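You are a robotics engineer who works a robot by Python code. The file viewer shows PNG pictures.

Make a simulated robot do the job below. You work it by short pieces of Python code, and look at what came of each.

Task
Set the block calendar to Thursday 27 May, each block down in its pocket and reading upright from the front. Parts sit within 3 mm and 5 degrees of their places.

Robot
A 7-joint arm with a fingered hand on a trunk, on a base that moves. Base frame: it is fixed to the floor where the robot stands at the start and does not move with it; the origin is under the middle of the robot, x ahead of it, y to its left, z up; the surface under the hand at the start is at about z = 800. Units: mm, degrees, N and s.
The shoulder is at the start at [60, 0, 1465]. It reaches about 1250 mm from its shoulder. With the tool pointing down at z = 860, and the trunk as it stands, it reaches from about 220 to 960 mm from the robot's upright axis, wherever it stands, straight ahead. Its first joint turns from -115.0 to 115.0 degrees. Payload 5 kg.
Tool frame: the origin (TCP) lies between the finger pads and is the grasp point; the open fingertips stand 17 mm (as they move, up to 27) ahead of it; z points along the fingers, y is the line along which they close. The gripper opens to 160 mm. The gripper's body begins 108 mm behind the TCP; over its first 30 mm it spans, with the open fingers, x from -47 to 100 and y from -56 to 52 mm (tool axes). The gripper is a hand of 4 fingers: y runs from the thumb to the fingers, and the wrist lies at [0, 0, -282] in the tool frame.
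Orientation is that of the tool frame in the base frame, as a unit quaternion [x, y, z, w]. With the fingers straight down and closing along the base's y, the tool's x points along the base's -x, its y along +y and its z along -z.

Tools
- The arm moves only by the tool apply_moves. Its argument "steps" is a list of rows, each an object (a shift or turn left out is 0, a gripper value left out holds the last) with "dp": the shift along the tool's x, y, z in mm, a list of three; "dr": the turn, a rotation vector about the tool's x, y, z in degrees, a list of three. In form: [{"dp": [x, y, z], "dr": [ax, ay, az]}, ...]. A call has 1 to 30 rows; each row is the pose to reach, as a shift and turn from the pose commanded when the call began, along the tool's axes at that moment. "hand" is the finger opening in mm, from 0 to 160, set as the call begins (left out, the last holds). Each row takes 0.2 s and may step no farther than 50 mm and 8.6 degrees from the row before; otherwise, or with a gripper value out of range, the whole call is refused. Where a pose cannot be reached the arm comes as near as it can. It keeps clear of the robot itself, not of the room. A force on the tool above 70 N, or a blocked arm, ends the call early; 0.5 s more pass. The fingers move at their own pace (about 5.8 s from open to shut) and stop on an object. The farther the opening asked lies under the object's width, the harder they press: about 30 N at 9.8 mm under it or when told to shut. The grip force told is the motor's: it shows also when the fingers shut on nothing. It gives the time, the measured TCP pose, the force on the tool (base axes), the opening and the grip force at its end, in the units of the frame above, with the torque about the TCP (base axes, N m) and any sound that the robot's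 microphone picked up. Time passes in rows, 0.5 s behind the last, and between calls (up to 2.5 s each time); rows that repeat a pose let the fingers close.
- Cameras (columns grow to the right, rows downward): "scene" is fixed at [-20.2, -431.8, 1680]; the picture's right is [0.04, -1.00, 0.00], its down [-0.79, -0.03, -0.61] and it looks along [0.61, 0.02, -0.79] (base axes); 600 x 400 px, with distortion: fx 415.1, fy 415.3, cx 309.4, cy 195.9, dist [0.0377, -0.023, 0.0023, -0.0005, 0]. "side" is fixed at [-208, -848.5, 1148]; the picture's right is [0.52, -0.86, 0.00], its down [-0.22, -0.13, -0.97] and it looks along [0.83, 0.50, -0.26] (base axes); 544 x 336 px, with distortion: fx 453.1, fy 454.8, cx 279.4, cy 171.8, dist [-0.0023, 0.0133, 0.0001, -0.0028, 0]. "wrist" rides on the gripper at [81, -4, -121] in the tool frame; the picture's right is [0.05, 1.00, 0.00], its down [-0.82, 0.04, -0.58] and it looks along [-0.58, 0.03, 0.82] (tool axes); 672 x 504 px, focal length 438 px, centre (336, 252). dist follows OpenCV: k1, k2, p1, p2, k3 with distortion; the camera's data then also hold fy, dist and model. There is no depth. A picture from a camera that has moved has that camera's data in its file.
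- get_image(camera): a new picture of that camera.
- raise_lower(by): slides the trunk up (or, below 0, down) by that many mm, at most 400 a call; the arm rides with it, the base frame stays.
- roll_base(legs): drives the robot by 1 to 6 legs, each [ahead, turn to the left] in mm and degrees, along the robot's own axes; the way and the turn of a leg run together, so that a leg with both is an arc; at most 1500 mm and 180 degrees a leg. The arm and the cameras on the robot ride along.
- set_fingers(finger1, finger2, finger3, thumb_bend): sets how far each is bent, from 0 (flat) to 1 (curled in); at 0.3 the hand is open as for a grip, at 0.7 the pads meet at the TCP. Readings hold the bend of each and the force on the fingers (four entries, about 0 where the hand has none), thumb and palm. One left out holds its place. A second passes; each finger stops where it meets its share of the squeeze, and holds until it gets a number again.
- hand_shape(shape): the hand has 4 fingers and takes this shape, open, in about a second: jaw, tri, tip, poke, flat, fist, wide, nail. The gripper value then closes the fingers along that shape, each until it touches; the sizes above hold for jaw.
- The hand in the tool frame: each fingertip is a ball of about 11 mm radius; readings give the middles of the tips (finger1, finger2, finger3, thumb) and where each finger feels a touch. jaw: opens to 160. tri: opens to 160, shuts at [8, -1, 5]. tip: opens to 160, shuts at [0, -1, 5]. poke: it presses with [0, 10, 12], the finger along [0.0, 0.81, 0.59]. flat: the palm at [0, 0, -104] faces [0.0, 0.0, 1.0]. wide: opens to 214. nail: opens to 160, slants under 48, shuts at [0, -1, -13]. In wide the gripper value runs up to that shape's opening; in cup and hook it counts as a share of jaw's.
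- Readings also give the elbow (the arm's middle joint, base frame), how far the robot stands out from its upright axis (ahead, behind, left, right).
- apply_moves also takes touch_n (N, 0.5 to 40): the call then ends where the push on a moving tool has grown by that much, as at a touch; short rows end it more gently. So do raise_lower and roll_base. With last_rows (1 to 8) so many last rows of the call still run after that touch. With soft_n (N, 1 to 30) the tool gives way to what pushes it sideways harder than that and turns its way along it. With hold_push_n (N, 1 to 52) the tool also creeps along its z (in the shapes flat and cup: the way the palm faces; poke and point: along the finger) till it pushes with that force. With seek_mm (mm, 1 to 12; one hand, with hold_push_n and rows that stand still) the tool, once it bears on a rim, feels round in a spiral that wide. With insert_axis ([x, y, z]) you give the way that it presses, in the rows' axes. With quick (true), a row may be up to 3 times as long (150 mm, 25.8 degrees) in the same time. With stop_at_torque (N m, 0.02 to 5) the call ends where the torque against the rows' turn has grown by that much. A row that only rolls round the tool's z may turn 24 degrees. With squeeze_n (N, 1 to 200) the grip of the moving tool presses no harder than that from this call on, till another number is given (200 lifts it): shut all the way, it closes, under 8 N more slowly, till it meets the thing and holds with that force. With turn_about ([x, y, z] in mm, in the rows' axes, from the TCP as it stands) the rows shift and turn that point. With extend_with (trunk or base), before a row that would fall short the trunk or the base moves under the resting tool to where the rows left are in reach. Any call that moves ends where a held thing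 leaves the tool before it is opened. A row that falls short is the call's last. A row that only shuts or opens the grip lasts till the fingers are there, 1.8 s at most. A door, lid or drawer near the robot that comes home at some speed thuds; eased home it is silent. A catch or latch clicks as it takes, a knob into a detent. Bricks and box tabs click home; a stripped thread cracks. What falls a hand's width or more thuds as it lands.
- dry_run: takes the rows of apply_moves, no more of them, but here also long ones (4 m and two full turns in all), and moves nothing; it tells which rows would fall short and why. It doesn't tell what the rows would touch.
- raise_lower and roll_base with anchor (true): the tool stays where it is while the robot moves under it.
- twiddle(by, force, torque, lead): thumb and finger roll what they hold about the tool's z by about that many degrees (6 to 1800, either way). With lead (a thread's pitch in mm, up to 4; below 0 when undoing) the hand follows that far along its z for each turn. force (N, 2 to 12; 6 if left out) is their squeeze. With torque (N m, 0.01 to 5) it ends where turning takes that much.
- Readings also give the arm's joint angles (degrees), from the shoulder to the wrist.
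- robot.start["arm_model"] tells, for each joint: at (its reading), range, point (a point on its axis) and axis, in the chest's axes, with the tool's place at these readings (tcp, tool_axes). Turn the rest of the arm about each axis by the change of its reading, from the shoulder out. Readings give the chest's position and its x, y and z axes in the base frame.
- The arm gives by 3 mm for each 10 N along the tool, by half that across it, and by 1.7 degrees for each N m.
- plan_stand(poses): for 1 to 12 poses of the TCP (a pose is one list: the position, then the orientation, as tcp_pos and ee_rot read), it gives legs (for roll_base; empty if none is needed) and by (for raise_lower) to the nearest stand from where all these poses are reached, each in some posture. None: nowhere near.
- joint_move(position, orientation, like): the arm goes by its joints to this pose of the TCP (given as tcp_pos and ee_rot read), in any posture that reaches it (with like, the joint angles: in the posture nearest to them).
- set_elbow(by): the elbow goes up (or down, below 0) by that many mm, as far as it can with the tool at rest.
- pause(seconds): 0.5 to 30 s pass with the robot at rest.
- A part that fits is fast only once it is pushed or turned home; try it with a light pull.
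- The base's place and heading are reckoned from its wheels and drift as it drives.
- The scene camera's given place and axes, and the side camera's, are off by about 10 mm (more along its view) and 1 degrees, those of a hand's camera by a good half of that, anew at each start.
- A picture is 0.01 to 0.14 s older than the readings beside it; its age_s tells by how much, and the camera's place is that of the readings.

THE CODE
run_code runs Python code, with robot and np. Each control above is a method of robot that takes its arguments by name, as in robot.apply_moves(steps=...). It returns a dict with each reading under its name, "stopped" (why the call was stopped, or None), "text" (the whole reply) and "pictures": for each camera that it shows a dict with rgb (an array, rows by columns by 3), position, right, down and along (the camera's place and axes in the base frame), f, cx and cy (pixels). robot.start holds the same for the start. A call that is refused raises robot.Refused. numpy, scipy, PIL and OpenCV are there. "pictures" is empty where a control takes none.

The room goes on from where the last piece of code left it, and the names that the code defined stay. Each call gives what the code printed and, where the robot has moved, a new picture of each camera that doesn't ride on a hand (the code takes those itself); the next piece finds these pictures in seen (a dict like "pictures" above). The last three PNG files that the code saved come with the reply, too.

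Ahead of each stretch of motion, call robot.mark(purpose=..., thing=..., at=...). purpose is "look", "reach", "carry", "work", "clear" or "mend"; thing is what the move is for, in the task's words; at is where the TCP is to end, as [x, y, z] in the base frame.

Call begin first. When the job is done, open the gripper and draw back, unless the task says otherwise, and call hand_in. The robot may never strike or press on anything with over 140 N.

Request:
begin()

```text
The code runs in /workdir/runs/start0.
time_s: 0.0
tcp_pos: [611.9, -3.0, 1052.2]
ee_rot: [-0.001, 1.0, 0.0, 0.0]
wrist_force: [-0.4, 0.0, 0.8]
moment: [-0.01, -0.02, 0.01]
grip_width: 160.2
finger_force: 0.0
shape: jaw
bend: [0.3, 0.3, 0.3, 0.3]
finger forces: [0.0, 0.1, 0.0, 0.1, 0.0, 0.1]
fingertips: [[29.7, 90.6, 7.4], [0.0, 90.1, 7.0], [-30.1, 89.8, 7.0], [0.2, -92.4, 4.2]]
joint angles: [17.6, 49.9, 20.5, 118.3, -49.8, 20.6, -46.2]
elbow: [454.9, -107.5, 1755.6]
trunk travel left (down, up): [-820.0, 170.0]
robot x, y, heading: [-1.1, -0.5, 0.2]
stands out: [680.0, 310.0, 350.0, 350.0]
chest position: [-0.3, 0.4, 1464.2]
chest axes: [[1.0, 0.0, -0.0001], [0.0, 1.0, 0.0], [0.0001, 0.0, 1.0]]
at 0 s; pictures: scene, side
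```

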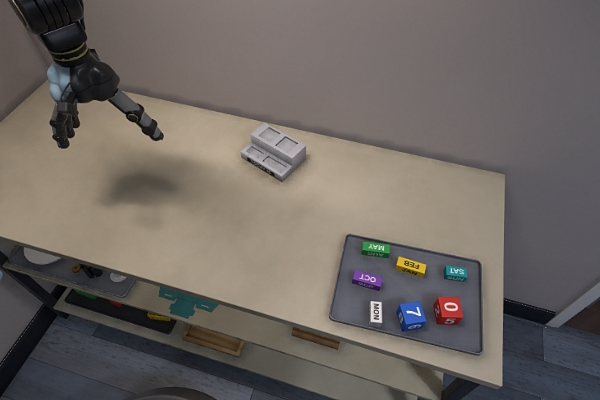

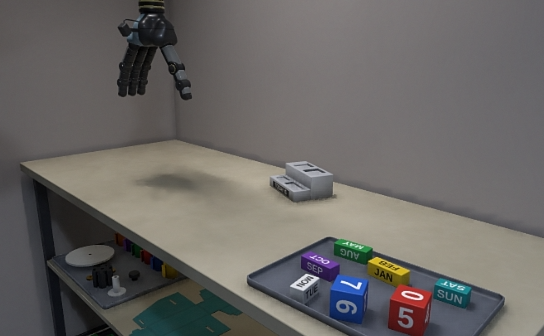

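```python
from PIL import Image
import cv2, json
print(robot.start.keys())
print(robot.start['text'])
print(robot.start['arm_model'])
P=robot.start['pictures']
for k,v in P.items():
    print(k,{a:b for a,b in v.items() if a!='rgb'})
def crop(p,box,s,name):
    im=Image.fromarray(np.asarray(p['rgb']).astype(np.uint8)).crop(box)
    im=im.resize((im.width*s,im.height*s),Image.LANCZOS); im.save(name)
crop(P['scene'],(320,220,500,370),6,'a.png')
crop(P['side'],(240,225,510,336),5,'b.png')
r=robot.get_image(camera='wrist')
Image.fromarray(r['pictures']['wrist']['rgb']).save('c.png')
print(r['text'])
```

```text
dict_keys(['stopped', 'text', 'time_s', 'tcp_pos', 'ee_rot', 'wrist_force', 'moment', 'grip_width', 'finger_force', 'shape', 'bend', 'finger forces', 'fingertips', 'joint angles', 'elbow', 'trunk travel left (down, up)', 'robot x, y, heading', 'stands out', 'chest position', 'chest axes', 'pictures', 'arm_model'])
time_s: 0.0
tcp_pos: [611.9, -3.0, 1052.2]
ee_rot: [-0.001, 1.0, 0.0, 0.0]
wrist_force: [-0.4, 0.0, 0.8]
moment: [-0.01, -0.02, 0.01]
grip_width: 160.2
finger_force: 0.0
shape: jaw
bend: [0.3, 0.3, 0.3, 0.3]
finger forces: [0.0, 0.1, 0.0, 0.1, 0.0, 0.1]
fingertips: [[29.7, 90.6, 7.4], [0.0, 90.1, 7.0], [-30.1, 89.8, 7.0], [0.2, -92.4, 4.2]]
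joint angles: [17.6, 49.9, 20.5, 118.3, -49.8, 20.6, -46.2]
elbow: [454.9, -107.5, 1755.6]
trunk travel left (down, up): [-820.0, 170.0]
robot x, y, heading: [-1.1, -0.5, 0.2]
stands out: [680.0, 310.0, 350.0, 350.0]
chest position: [-0.3, 0.4, 1464.2]
chest axes: [[1.0, 0.0, -0.0001], [0.0, 1.0, 0.0], [0.0001, 0.0, 1.0]]
{'at': [17.6, 49.9, 20.52, 118.25, -49.76, 20.64, -46.19], 'range': [[-112.0, 112.0], [-18.0, 155.0], [-147.0, 147.0], [2.0, 147.0], [-164.0, 164.0], [-115.0, 115.0], [-172.0, 172.0]], 'point': [[59.9, -0.1, -99.9], [59.9, -0.1, 0.1], [169.1, -34.7, 96.5], [453.3, -109.0, 290.7], [532.5, -78.8, 162.5], [612.3, -2.6, -130.7], [612.3, -2.6, -200.7]], 'axis': [[0.0001, 0.0, -1.0], [0.3023, 0.9532, 0.0001], [0.7291, -0.2313, 0.6441], [0.0679, 0.961, 0.2682], [0.2547, 0.2433, -0.9359], [-0.6925, 0.7214, -0.0009], [0.0005, -0.0009, -1.0]], 'slides': [False, False, False, False, False, False, False], 'tcp': [612.4, -2.8, -412.5], 'tool_axes': [[-1.0, -0.0003, -0.0005], [-0.0003, 1.0, -0.0009], [0.0005, -0.0009, -1.0]]}
scene {'position': array([ -20.2, -431.8, 1680. ]), 'right': array([ 0.0394, -0.9992,  0.    ]), 'down': array([-0.794 , -0.0313, -0.6071]), 'along': array([ 0.6067,  0.0239, -0.7946]), 'f': 415.1, 'cx': 309.4, 'cy': 195.9, 'fy': 415.3, 'dist': array([ 0.0377, -0.023 ,  0.0023, -0.0005,  0.    ]), 'model': 'radial', 'age_s': 0.088}
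wrist {'position': array([ 532. ,   -6.1, 1172.8]), 'right': array([-5.320e-02,  9.985e-01, -4.000e-04]), 'down': array([0.814 , 0.0437, 0.5792]), 'along': array([ 0.5783,  0.0304, -0.8152]), 'f': 437.9, 'cx': 336.0, 'cy': 252.0, 'age_s': 0.088}
side {'position': array([-208. , -848.5, 1148. ]), 'right': array([ 0.5174, -0.8558,  0.    ]), 'down': array([-0.2214, -0.1338, -0.966 ]), 'along': array([ 0.8266,  0.4997, -0.2587]), 'f': 453.1, 'cx': 279.4, 'cy': 171.8, 'fy': 454.8, 'dist': array([-0.0023,  0.0133,  0.0001, -0.0028,  0.    ]), 'model': 'radial', 'age_s': 0.065}
taken
at 0 s; pictures: a.png, b.png, c.png
```

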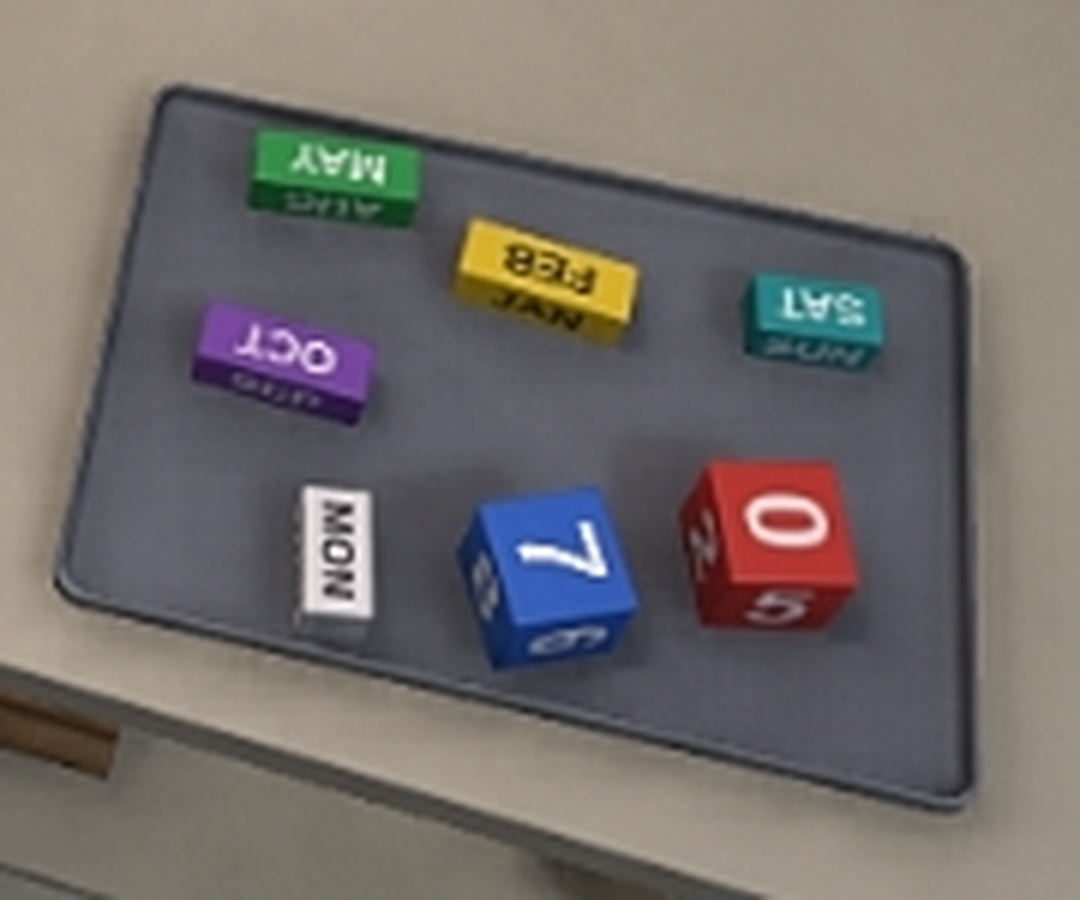

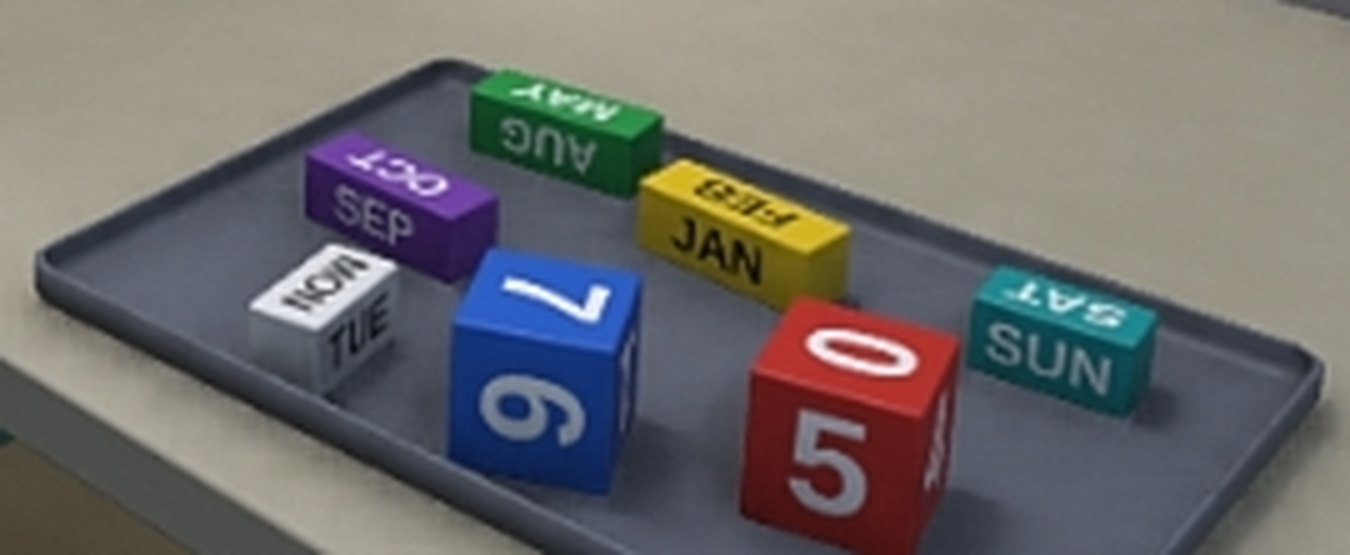

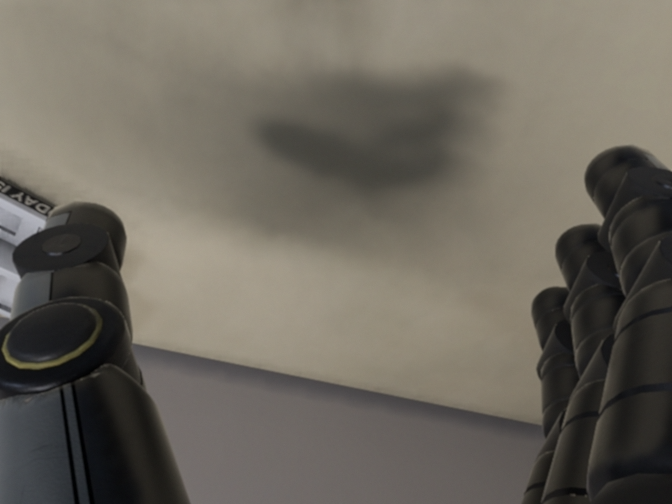

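```python
crop(P['scene'],(230,112,320,192),12,'a.png')
crop(P['side'],(260,150,345,210),12,'b.png')
W0=r['pictures']['wrist']
crop(W0,(0,150,120,330),6,'c.png')
```

```text
at 0 s; pictures: a.png, b.png, c.png
```

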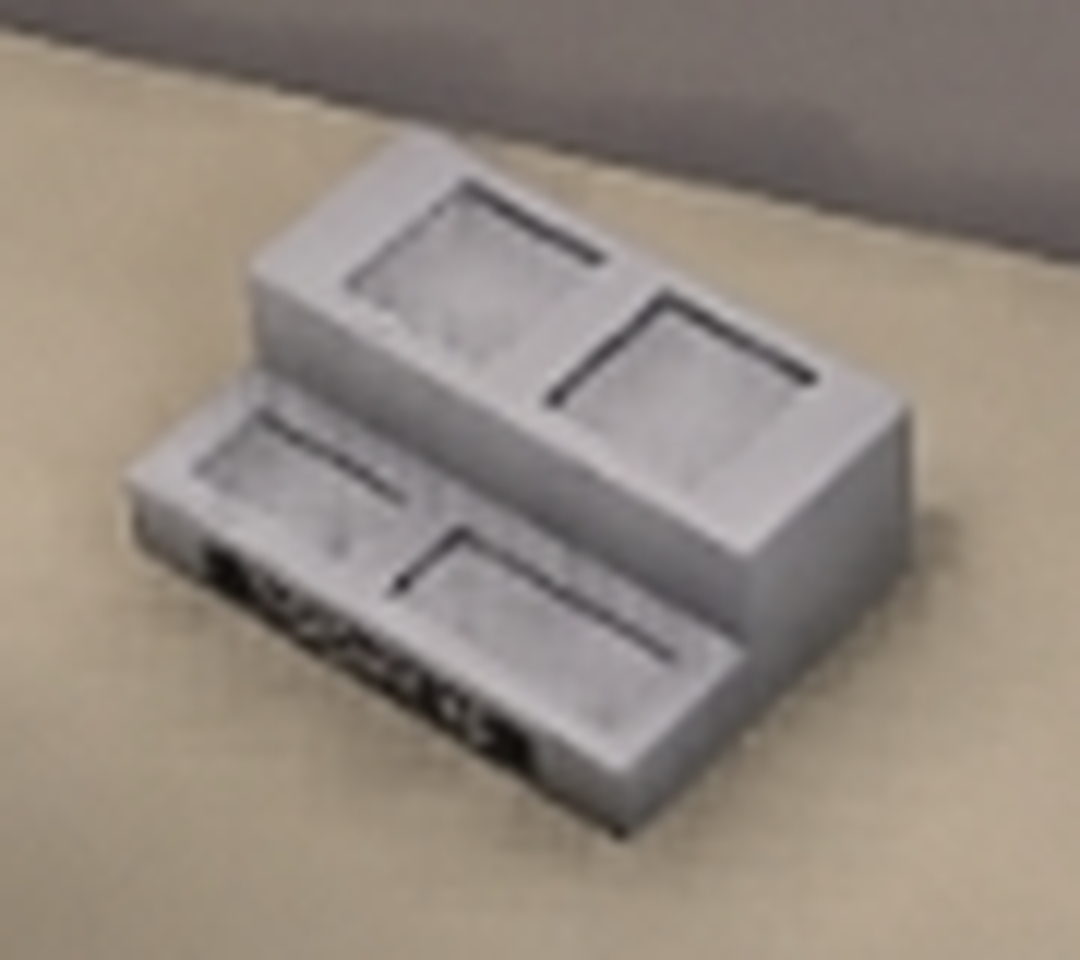

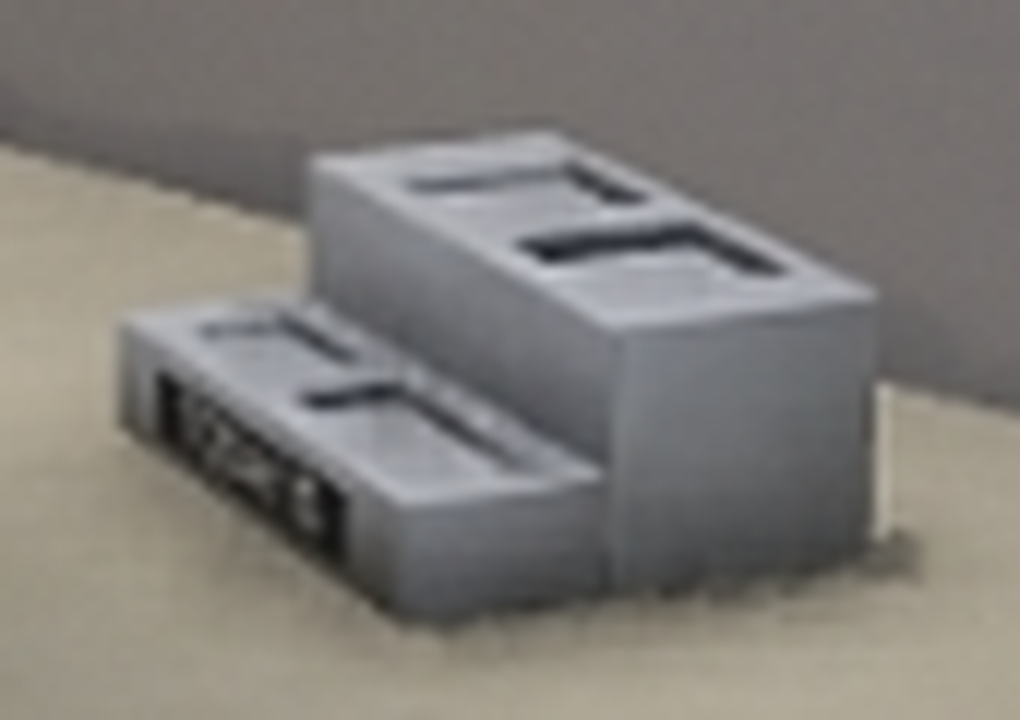

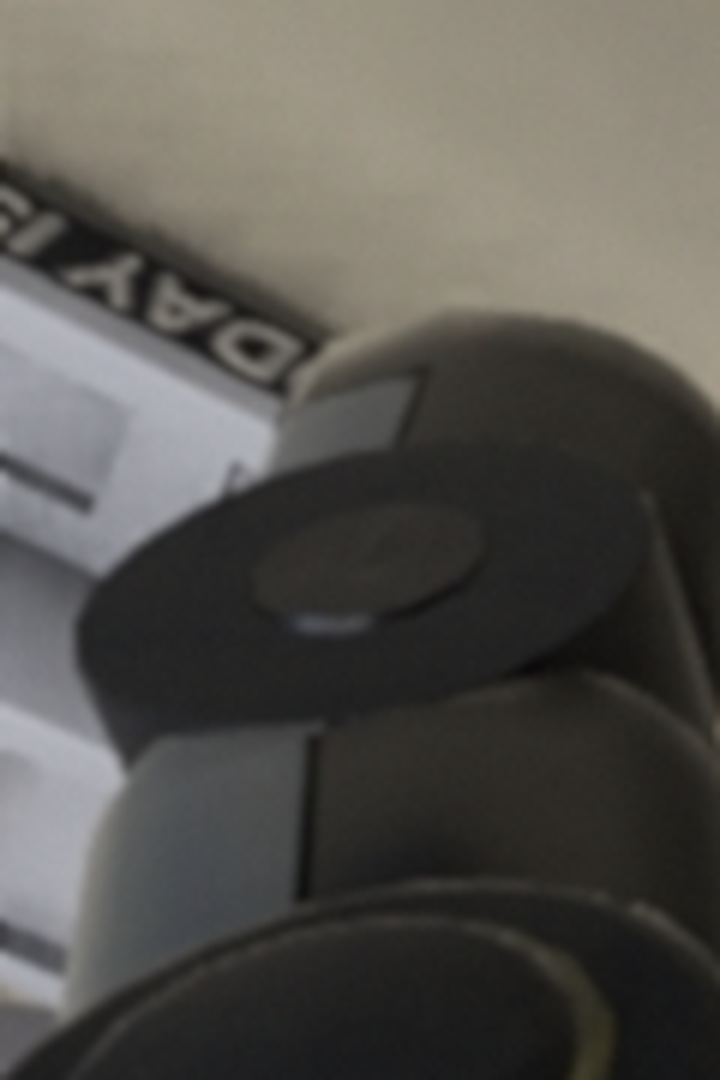

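```python
from scipy.spatial.transform import Rotation as Rot
from scipy.optimize import least_squares
np.set_printoptions(precision=2,suppress=True,linewidth=150)
def Kmat(p): return np.array([[p['f'],0,p['cx']],[0,p.get('fy',p['f']),p['cy']],[0,0,1.]])
def Rcam(p):
    M=np.array([p['right'],p['down'],p['along']]).T
    u,s,vt=np.linalg.svd(M); return u@vt
def ray(p,uv):
    d=np.array(p.get('dist',np.zeros(5)),float)
    n=cv2.undistortPoints(np.array([[uv]],float),Kmat(p),d)[0,0]
    v=Rcam(p)@np.array([n[0],n[1],1]); return np.array(p['position'],float),v/np.linalg.norm(v)
def proj(p,X):
    X=np.atleast_2d(np.array(X,float)); c=(X-np.array(p['position']))@Rcam(p)
    d=np.array(p.get('dist',np.zeros(5)),float)
    return cv2.projectPoints(c,np.zeros(3),np.zeros(3),Kmat(p),d)[0][:,0]
def onz(p,uv,z):
    o,v=ray(p,uv); return o+v*(z-o[2])/v[2]
def tri(obs):
    A=np.zeros((3,3));b=np.zeros(3);rs=[ray(p,uv) for p,uv in obs]
    for o,v in rs:
        M=np.eye(3)-np.outer(v,v);A+=M;b+=M@o
    X=np.linalg.solve(A,b)
    return X,[round(float(np.linalg.norm(np.cross(X-o,v))),1) for o,v in rs]
def unc(uv,box,s): return (box[0]+uv[0]/s-0.5,box[1]+uv[1]/s-0.5)
S,D=P['scene'],P['side']
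bs=(230,112);bd=(260,150)
stand={'upFL':((250,272),(312,162)),'upBL':((415,125),(552,130)),'upBR':((908,400),(878,293)),'upFR':((748,555),(615,332)),
'loFL':((125,478),(120,322)),'loFR':((620,772),(398,503)),'loBR':((748,652),(605,472)),'botFR':((620,838),(400,625)),'botBR':((908,565),(875,555))}
for k,(a,b) in stand.items():
    print(k,*tri([(S,unc(a,bs,12)),(D,unc(b,bd,12))]))
bs2=(320,220);bd2=(240,225)
blk={'red0':((708,462),(797,296)),'red1':((833,462),(962,327)),'red2':((858,587),(922,416)),'red3':((728,585),(750,374)),
'blue0':((482,505),(488,248)),'blue1':((598,484),(643,270)),'blue2':((638,605),(610,346)),'blue3':((516,628),(450,320)),
'blueb':((497,668),(450,460)),'blueb2':((612,650),(605,492)),
'g0':((258,127),(502,68)),'g1':((422,147),(665,113)),'g2':((418,197),(635,135)),'g3':((250,175),(470,88)),
'w0':((303,486),(335,241)),'w1':((372,490),(398,259)),'w2':((374,617),(315,327)),'w3':((302,613),(250,305))}
for k,(a,b) in blk.items():
    print(k,*tri([(S,unc(a,bs2,6)),(D,unc(b,bd2,5))]))
```

```text
upFL [ 834.35 -233.06  847.01] [4.5, 4.5]
upBL [ 886.04 -267.4   847.91] [5.0, 5.0]
upBR [ 798.95 -391.36  846.43] [4.6, 4.6]
upFR [ 748.81 -356.39  845.41] [3.6, 3.6]
loFL [ 797.76 -203.91  813.65] [4.5, 4.5]
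loFR [ 708.5  -328.61  815.31] [3.3, 3.3]
loBR [ 745.72 -355.88  816.09] [4.0, 4.0]
botFR [ 711.79 -327.11  787.98] [3.7, 3.7]
botBR [ 800.82 -391.2   788.26] [5.2, 5.2]
red0 [ 366.36 -694.9   832.83] [1.9, 1.9]
red1 [ 367.45 -739.18  835.43] [2.4, 2.4]
red2 [ 322.68 -740.17  832.55] [2.1, 2.1]
red3 [ 321.96 -695.66  831.19] [2.1, 2.1]
blue0 [ 345.11 -611.04  834.86] [1.0, 1.0]
blue1 [ 355.37 -653.79  834.61] [1.7, 1.7]
blue2 [ 311.32 -661.49  834.91] [1.1, 1.1]
blue3 [ 301.63 -618.82  834.78] [1.4, 1.4]
blueb [ 303.09 -619.83  791.41] [1.2, 1.2]
blueb2 [ 311.75 -662.01  790.71] [1.3, 1.3]
g0 [ 511.75 -541.5   813.51] [2.2, 2.2]
g1 [ 505.   -606.88  813.53] [2.1, 2.1]
g2 [ 482.48 -603.87  813.23] [2.5, 2.5]
g3 [ 490.25 -537.94  812.68] [2.7, 2.7]
w0 [ 359.68 -551.95  814.12] [2.5, 2.5]
w1 [ 357.59 -575.89  815.92] [1.4, 1.4]
w2 [ 310.47 -573.09  815.24] [0.9, 0.9]
w3 [ 312.34 -548.97  813.9 ] [2.3, 2.3]
at 0 s; pictures: none, as the robot has not moved
```

```python
FL=onz(S,unc((125,478),bs,12),815);FR=onz(S,unc((620,772),bs,12),815)
rr=(FR-FL)/np.linalg.norm(FR-FL);bb=np.cross([0,0,1],rr)
print(FL,FR,rr,bb,np.linalg.norm(FR-FL))
def sl(uv,z):
    X=onz(S,unc(uv,bs,12),z)-FL;return np.array([X@rr,X@bb])
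for n,uv,z in [('wkFL',(188,470),815),('wkBL',(258,405),815),('wkBR',(412,497),815),('wkFR',(340,560),815),('moFL',(388,592),815),('moBL',(460,525),815),('moBR',(683,657),815),('moFR',(612,730),815),('loBR',(748,652),815),
 ('c1FL',(343,288),846),('c1BL',(465,175),846),('c1BR',(610,256),846),('c2FL',(543,403),846),('c2BL',(665,287),846),('c2BR',(820,375),846),('upFL',(250,272),846),('upFR',(748,555),846),('upBR',(908,400),846)]:
    print(n,sl(uv,z))
for uv in [(0,237),(502,387),(506,175),(135,93)]: print(onz(S,uv,790))
def rect(p,o,u,v,n=240):
    g=np.linspace(-0.1,1.1,n);a,b=np.meshgrid(g,g)
    X=np.array(o)+a.reshape(-1,1)*np.array(u)+b.reshape(-1,1)*np.array(v)
    m=proj(p,X).reshape(n,n,2).astype(np.float32)
    return cv2.remap(p['rgb'],m[...,0],m[...,1],cv2.INTER_CUBIC)
a0=onz(S,unc((708,462),bs2,6),834);a3=onz(S,unc((728,585),bs2,6),834)
b0=onz(S,unc((482,505),bs2,6),834);b3=onz(S,unc((516,628),bs2,6),834)
w0=onz(S,unc((303,486),bs2,6),814);w3=onz(S,unc((302,613),bs2,6),814)
im=np.hstack([rect(S,a0,a3-a0,[0,0,-45]),rect(S,b0,b3-b0,[0,0,-45]),rect(S,w0,w3-w0,[0,0,-24])])
Image.fromarray(im).save('a.png')
crop(P['scene'],(20,0,190,170),6,'b.png')
crop(P['side'],(95,0,215,115),8,'c.png')
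```

```text
[ 792.37 -201.38  815.  ] [ 705.87 -326.25  815.  ] [-0.57 -0.82 -0.  ] [ 0.82 -0.57  0.  ] 151.90876586323665
wkFL [10.17 10.94]
wkBL [ 9.09 37.02]
wkBR [58.46 36.33]
wkFR [58.2  10.84]
moFL [73.82  9.96]
moBL [73.41 36.29]
moBR [141.51  35.64]
moFR [142.5    8.61]
loBR [152.55  45.88]
c1FL [22.46 57.31]
c1BL [ 20.44 104.17]
c1BR [ 66.06 103.71]
c2FL [84.5  56.75]
c2BL [ 83.11 103.47]
c2BR [130.32 102.63]
upFL [ 1.31 48.08]
upFR [152.25  47.94]
upBR [151.65 108.54]
[502.82 355.33 790.  ]
[ 200.19 -804.54  790.  ]
[ 754.89 -949.97  790.  ]
[1064.62  187.13  790.  ]
at 0 s; pictures: a.png, b.png, c.png
```

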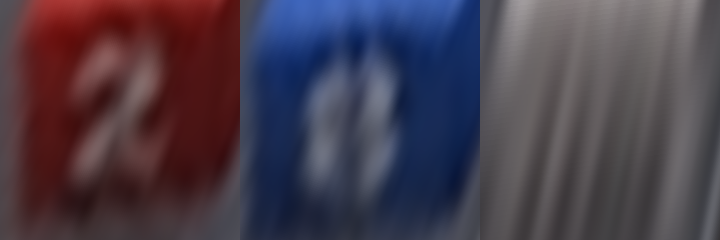

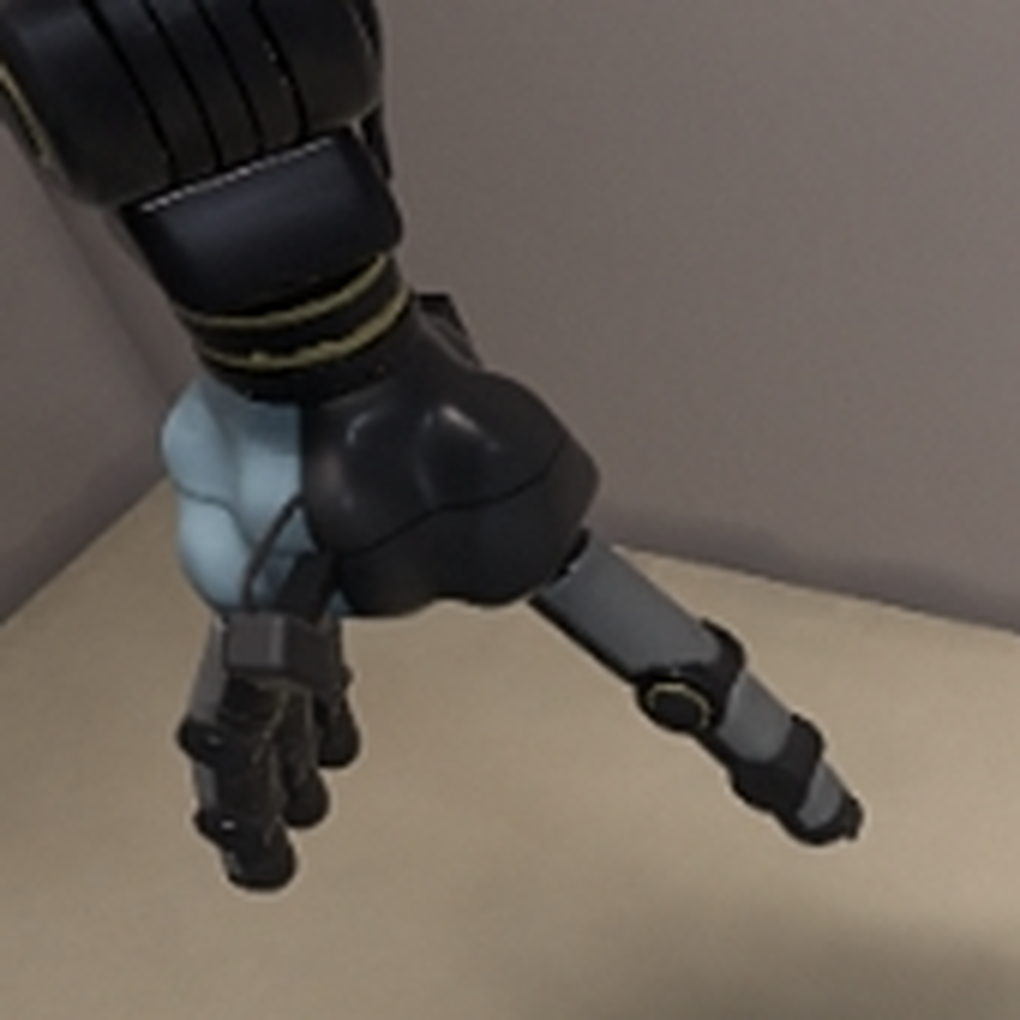

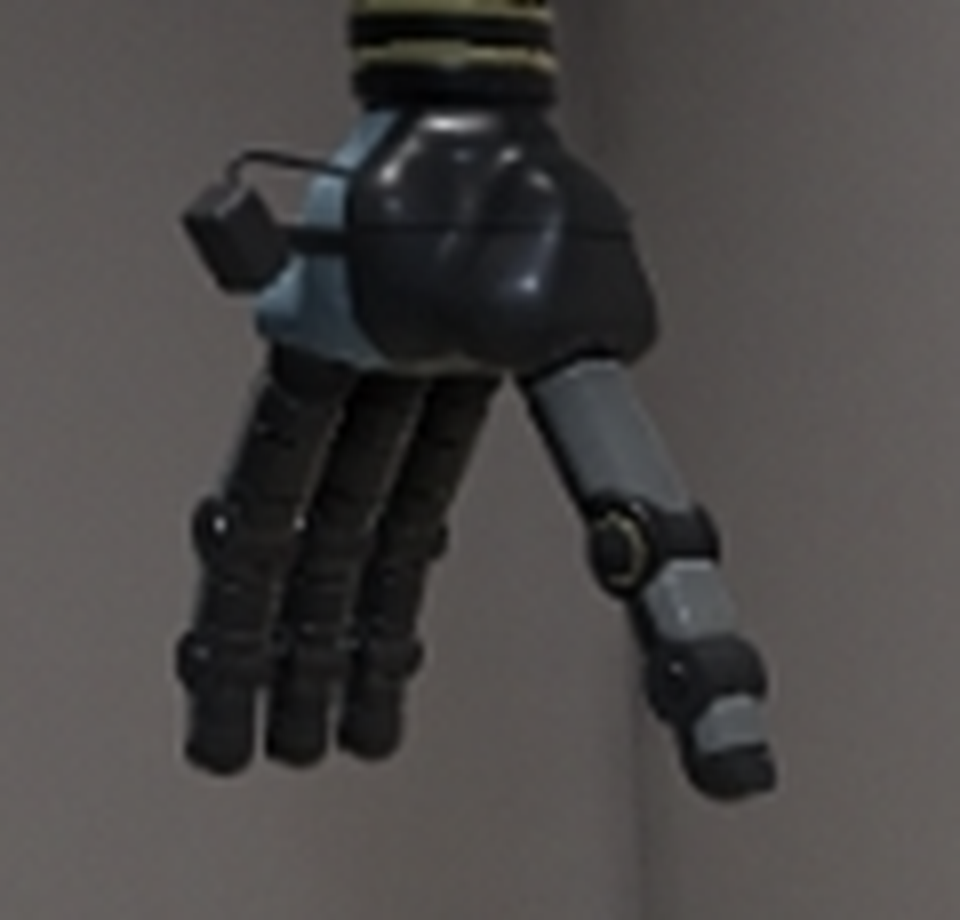

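```python
from scipy.spatial.transform import Slerp
from scipy.interpolate import CubicSpline, PchipInterpolator
Z=np.array([0,0,1.])
def ori(head,tilt=0,roll=0):
    # head: heading of tool x when vertical; tilt>0: fingers point toward heading (camera on the upper side)
    return Rot.from_euler('z',head,degrees=True)*Rot.from_euler('x',roll,degrees=True)*Rot.from_euler('y',-tilt,degrees=True)*Rot.from_euler('x',180,degrees=True)
last=robot.start
LOG=[]
def cur(): return np.array(last['tcp_pos'],float),Rot.from_quat(last['ee_rot'])
def rows_from(poses,base=None):
    p0,R0=base or cur()
    return [{'dp':[float(x) for x in R0.inv().apply(np.array(p)-p0)],'dr':[float(x) for x in (R0.inv()*R).as_rotvec(degrees=True)]} for p,R in poses]
print(ori(180).as_quat(),ori(-35,60).as_matrix())
def dry(poses):
    r=robot.dry_run(steps=rows_from(poses));print(r['text']);return r
rr_=dry([((560,-230,1010),ori(180)),((450,-567,900),ori(174,-30)),((497,-572,810),ori(174,-30)),((497,-572,900),ori(174,-30)),((570,-450,950),ori(90,0)),((680,-350,930),ori(10,35)),((750,-303,880),ori(-35,60)),((750,-303,830),ori(-35,60)),((700,-280,900),ori(-35,60)),((340,-660,920),ori(-76,-30)),((328,-636,820),ori(-76,-30))])
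print({k:v for k,v in rr_.items() if k!='text'})
```

```text
[0. 1. 0. 0.] [[ 0.41 -0.57  0.71]
 [-0.29 -0.82 -0.5 ]
 [ 0.87  0.   -0.5 ]]
would fall short: row 10, 11 (row 10: joint 5 at its end (1 is at the shoulder); short by 486.0 mm and 104.0 degrees; another posture of the arm reaches the last pose; with extend_with the robot looks for a place from which the rows are in reach)
fingertips at the last pose, as now bent (base frame): [[246.0, -679.0, 800.0], [239.0, -654.0, 815.0], [233.0, -628.0, 830.0], [416.0, -611.0, 817.0]]
{'stopped': None, 'would fall short': 'row 10, 11 (row 10: joint 5 at its end (1 is at the shoulder); short by 486.0 mm and 104.0 degrees; another posture of the arm reaches the last pose; with extend_with the robot looks for a place from which the rows are in reach)', 'fingertips at the last pose, as now bent (base frame)': [[246.0, -679.0, 800.0], [239.0, -654.0, 815.0], [233.0, -628.0, 830.0], [416.0, -611.0, 817.0]], 'pictures': {}}
at 0 s; pictures: scene, side
```

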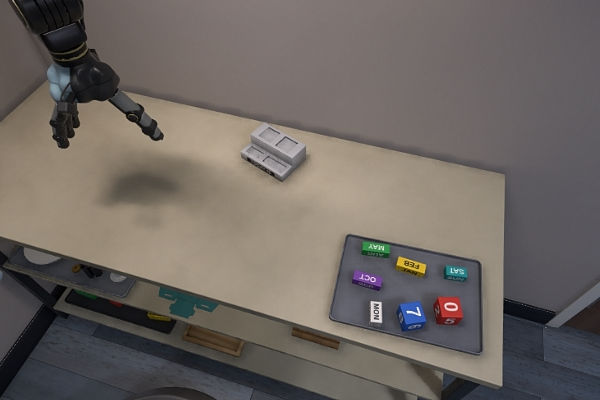

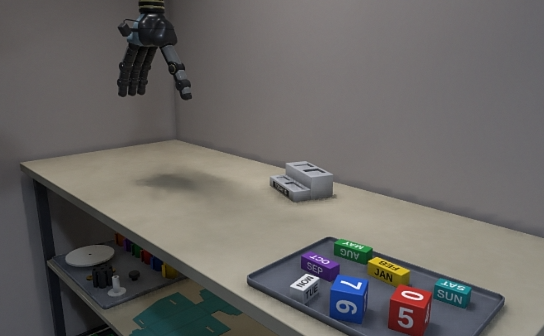

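```python
AM=robot.start['arm_model']
q0=np.array(AM['at']);PT=np.array(AM['point']);AX=np.array(AM['axis']);AX/=np.linalg.norm(AX,axis=1)[:,None];RNG=np.array(AM['range'])
CH=np.array([0,0,1464.5])
def fk(q,upto=7,p=None):
    p=np.array(AM['tcp']) if p is None else np.array(p);R=Rot.from_matrix(np.array(AM['tool_axes']).T)
    for i in range(upto-1,-1,-1):
        Ri=Rot.from_rotvec(AX[i]*np.radians(q[i]-q0[i]));p=Ri.apply(p-PT[i])+PT[i];R=Ri*R
    return p+CH,R
def ik(p,R,qi,j3=None,w=0.02):
    def f(q):
        a,b=fk(q);e=[a-np.array(p),5*(R.inv()*b).as_rotvec(degrees=True),w*(q-qi)]
        if j3 is not None:e.append([0.5*(q[2]-j3)])
        return np.concatenate(e)
    s=least_squares(f,qi);return s.x
for nm,p,R in [('w1',(560,-230,1010),ori(180)),('g',(497,-572,810),ori(174,-30)),('mid',(570,-450,950),ori(90,0)),('pl',(750,-303,830),ori(-35,60)),('blue',(328,-636,820),ori(-76,-30)),('blpl',(790,-340,870),ori(-35,60)),('red',(345,-717,820),ori(0,0)),('redpl',(830,-290,870),ori(55,0)),('wh',(335,-562,810),ori(-93,30)),('whpl',(790,-245,830),ori(-35,30))]:
    for j3 in (-20,0,20):
        print(nm,j3,ik(p,R,np.array([30,60,j3,110,0,-20 if R.apply(Z)[0]>0.3 else 20,0.]),j3))
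```

```text
w1 -20 [   8.03   54.55  -19.48  116.87   57.89   18.69 -166.09]
w1 0 [  25.28   52.24    0.68  116.88   -2.92   10.89 -111.99]
w1 20 [ 41.79  54.67  19.96 116.88 -58.76  19.02 -62.6 ]
g -20 [ 46.13  84.05 -20.08  87.59 -67.03 -41.64 -58.04]
g 0 [ 61.85  81.25  -0.13  87.59 -75.45 -25.43 -67.95]
g 20 [ 77.58  83.98  19.8   87.59 -80.51  -8.67 -80.04]
mid -20 [ 26.89  66.48 -19.73  93.91  42.36  27.33 -74.03]
mid 0 [ 41.51  64.17   0.11  93.91  -0.29  21.91 -41.18]
mid 20 [ 56.06  66.52  19.86  93.9  -42.62  27.41  -8.62]
pl -20 [ -0.89  92.01 -19.72  94.68  22.5  -56.1  114.14]
pl 0 [ 18.58  88.63   0.17  94.68  16.03 -63.23  90.85]
pl 20 [ 38.07  92.15  20.09  94.68   7.27 -67.6   67.86]
blue -20 [ 60.7   95.79 -20.    44.55  27.05  73.2   86.3 ]
blue 0 [68.62 94.4  -0.08 44.55  3.98 70.88 95.07]
blue 20 [ 76.55  95.78  19.84  44.54 -19.28  72.04 104.12]
blpl -20 [  3.14  87.62 -19.74  92.65  18.67 -51.71 111.7 ]
blpl 0 [ 20.82  84.55   0.16  92.65  14.71 -57.33  88.99]
blpl 20 [ 38.52  87.73  20.09  92.65   8.75 -61.32  66.97]
red -20 [ 56.97  85.59 -19.91  65.96  36.9   34.41  -0.33]
red 0 [68.29 83.6  -0.08 65.96  0.14 30.43 21.59]
red 20 [  79.19   85.43   19.01   65.94 -215.4   -34.1   222.87]
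redpl -20 [ 10.81  84.54 -19.9   58.4   30.66  41.62  -1.67]
redpl 0 [20.64 82.83 -0.01 58.4   0.01 38.76 14.36]
redpl 20 [ 30.47  84.55  19.88  58.4  -30.64  41.62  30.39]
wh -20 [ 36.99  82.36 -19.5  105.17  12.55 -25.06 134.11]
wh 0 [ 56.29  79.08   0.12 105.18  32.97 -33.57  94.43]
wh 20 [ 75.81  82.53  19.97 105.18  38.9  -46.23  67.78]
whpl -20 [ -0.13  81.72 -19.23  88.84  -6.5  -15.2  133.16]
whpl 0 [ 15.14  79.18   0.22  88.85  31.76 -19.26  77.  ]
whpl 20 [ 30.69  81.95  20.05  88.85  44.85 -30.07  45.15]
at 0 s; pictures: none, as the robot has not moved
```

```python
state=np.array([611.9,-3.0,1052.2,180,0,0.])  # x y z head tilt roll, as commanded
def path(wps,v=40,w=7.5,start=None,ramp=2):
    A=np.array([state if start is None else start]+[list(x)+[0]*(6-len(x)) for x in wps],float)
    d=[max(np.linalg.norm(b[:3]-a[:3])/v,np.linalg.norm(b[3:]-a[3:])/w,1e-3) for a,b in zip(A,A[1:])]
    t=np.r_[0,np.cumsum(d)]
    f=PchipInterpolator(t,A);tt=np.linspace(0,t[-1],400);B=f(tt)
    Rs=[ori(*b[3:]) for b in B]
    c=np.r_[0,np.cumsum([max(np.linalg.norm(B[i+1,:3]-B[i,:3])/v,np.degrees((Rs[i].inv()*Rs[i+1]).magnitude())/w,1e-9) for i in range(399)])]
    n=1
    while True:
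        sp=np.array([min(1,(i+1)/(ramp+1),(n-i)/(ramp+1)) for i in range(n)])
        if sp.sum()>=c[-1]:break
        n+=1
    s=np.cumsum(sp)/sp.sum()*c[-1]
    return f(np.interp(s,c,tt))
def poses(B): return [(b[:3],ori(*b[3:])) for b in B]
def eul(R):
    M=(R*Rot.from_euler('x',180,degrees=True));h,ro,t=M.as_euler('ZXY',degrees=True);return np.array([h,-t,ro])
def show(r):
    print('stopped',r['stopped'],'| t',r['time_s'],'pos',r['tcp_pos'],'eul',eul(Rot.from_quat(r['ee_rot'])),'F',r['wrist_force'],'M',r['moment'],'w',r['grip_width'],r['finger_force'])
    print('  q',r['joint angles'],'ff',r['finger forces'],'tips',r['fingertips'])
    ex={k:v for k,v in r.items() if k not in robot.start}
    if ex:print('  ',ex)
def go(wps,v=40,w=7.5,ramp=2,hold=0,**kw):
    global last,state
    B=path(wps,v,w,ramp=ramp)
    if hold:B=np.vstack([B]+[B[-1:]]*hold)
    r=robot.apply_moves(steps=rows_from(poses(B),(state[:3],ori(*state[3:]))),**kw)
    last=r;LOG.append(r)
    if r['stopped']:
        e=eul(Rot.from_quat(r['ee_rot']));e[0]+=360*round((B[-1,3]-e[0])/360);state=np.r_[r['tcp_pos'],e]
    else: state=B[-1].copy()
    print(len(B),'rows');show(r);return r
def drypath(wps,n=30,**kw):
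    B=path(wps,**kw);idx=np.unique(np.round(np.linspace(0,len(B)-1,min(n,len(B)))).astype(int))
    r=robot.dry_run(steps=rows_from(poses(B[idx]),(state[:3],ori(*state[3:]))));print(len(B),r['text']);return B[idx]
WP={'w0':dict(W0,tcp=np.array(robot.start['tcp_pos']),R=Rot.from_quat(robot.start['ee_rot']))}
def snap(name,fn='c.png',s=2):
    r=robot.get_image(camera='wrist');p=dict(r['pictures']['wrist']);p['tcp'],p['R']=cur();WP[name]=p
    crop(p,(0,0,672,504),s,fn);return p
robot.mark(purpose='reach',thing='month block (MAY)',at=[497,-572,812])
last=robot.hand_shape(shape='tip');show(last)
r=go([(560,-250,1010,177,-3)],hand=96)
print(r['pictures'].keys())
snap('w1')
```

```text
stopped None | t 0.9 pos [611.9, -3.0, 1052.2] eul [-179.89   -0.     -0.11] F [0.0, -0.2, 0.5] M [0.03, -0.02, 0.03] w 160.2 0.0
  q [17.6, 49.9, 20.5, 118.3, -49.8, 20.6, -46.2] ff [0.1, 0.1, 0.0, 0.0, 0.0, 0.1] tips [[29.5, 124.3, -14.0], [0.0, 90.1, 7.0], [-30.5, 123.6, -13.8], [0.1, -92.6, 4.1]]
9 rows
stopped None | t 3.2 pos [561.2, -251.3, 1011.0] eul [177.13  -2.98  -0.07] F [-0.8, 0.7, 0.7] M [0.0, 0.01, -0.01] w 94.5 0.1
  q [40.5, 53.5, 15.5, 117.4, -56.4, 13.1, -63.1] ff [0.0, 0.1, 0.0, 0.0, 0.1, 0.0] tips [[30.7, 125.7, -15.1], [0.4, 57.7, 7.0], [-30.0, 125.6, -15.3], [-0.2, -59.5, 4.4]]
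   {"joints allow a turn about the tool's z of": [350.0, -120.0]}
dict_keys([])
at 3 s; pictures: scene, side, c.png
```

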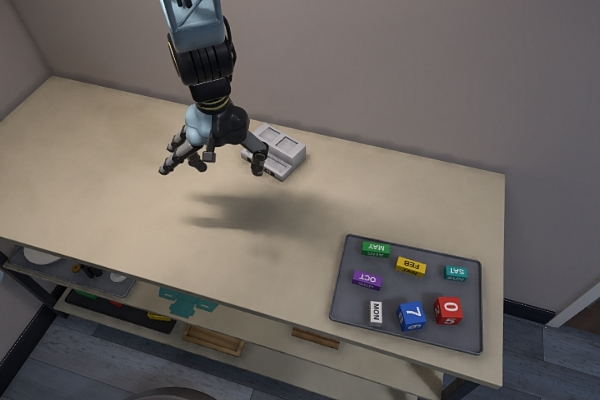

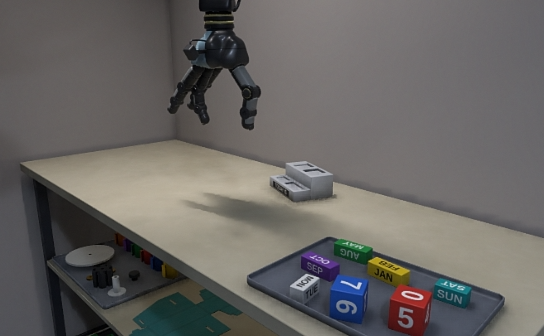

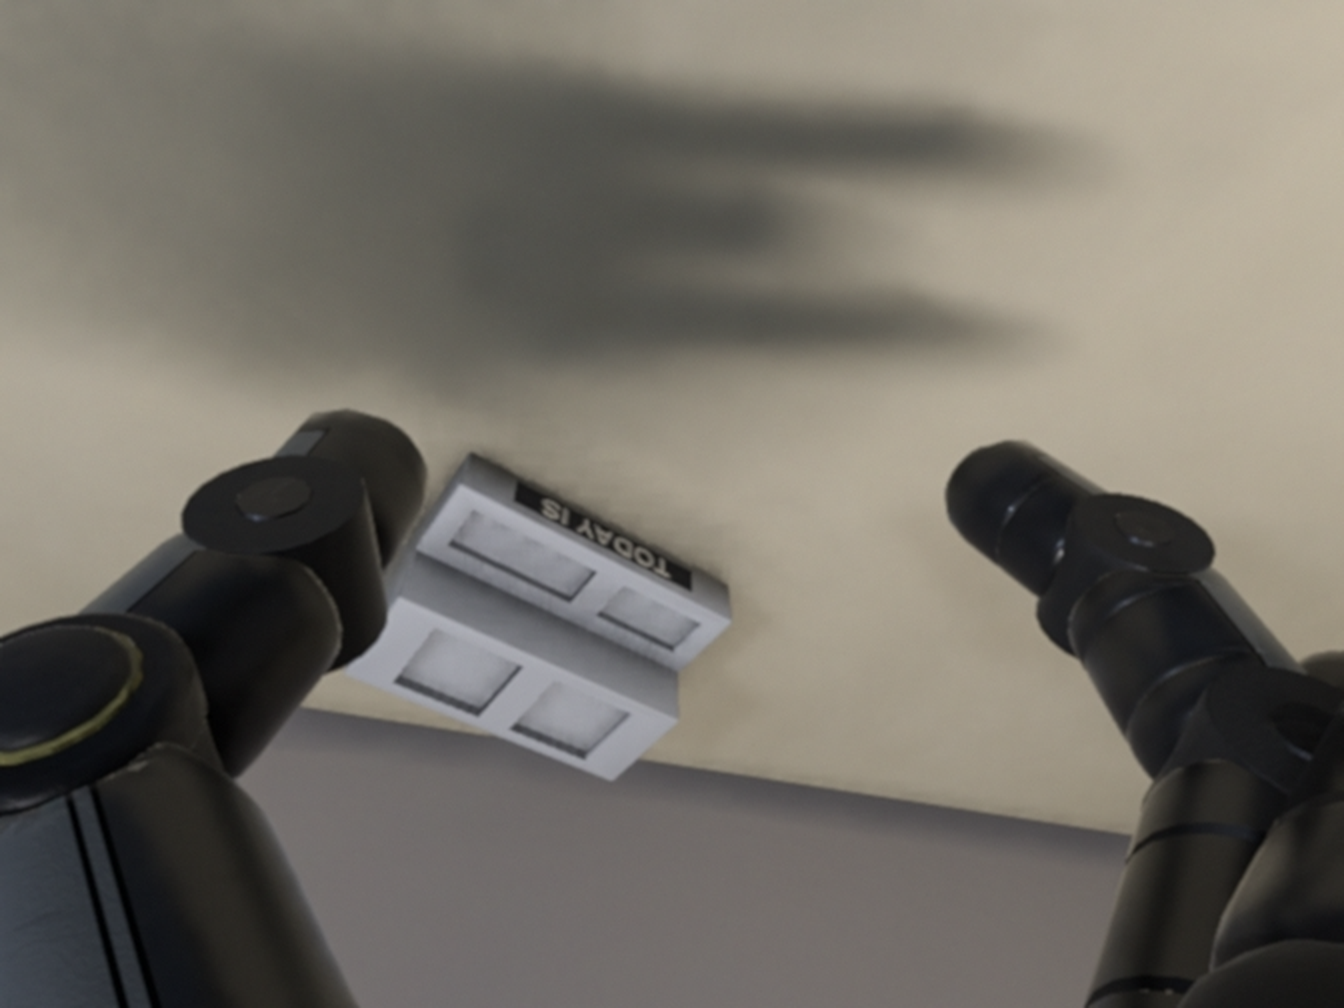

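```python
SEEN={'w1':(seen,last)}
drypath([(480,-480,975,175,-15),(450,-567,895,174,-30)])
r=go([(480,-480,975,175,-15),(450,-567,895,174,-27)])
print(r['bend'])
snap('w2')
crop(WP['w1'],(165,215,385,400),6,'a.png')
```

```text
12 every row is in reach
fingertips at the last pose, as now bent (base frame): [[431.0, -439.0, 893.0], [460.0, -510.0, 890.0], [482.0, -445.0, 924.0], [447.0, -627.0, 892.0]]
12 rows
stopped None | t 6.1 pos [452.3, -566.3, 895.9] eul [174.19 -26.74   0.15] F [-0.2, -0.8, -0.3] M [0.0, 0.02, -0.01] w 95.4 0.1
  q [85.5, 75.1, 26.0, 98.8, -72.1, -0.6, -92.2] ff [0.1, 0.0, 0.0, 0.1, 0.0, 0.0] tips [[30.7, 125.7, -15.1], [0.4, 57.7, 7.0], [-30.0, 125.6, -15.3], [-0.2, -59.5, 4.4]]
   {"joints allow a turn about the tool's z of": [360.0, -140.0]}
[0.01, 0.46, 0.01, 0.46]
at 6 s; pictures: scene, side, c.png, a.png
```

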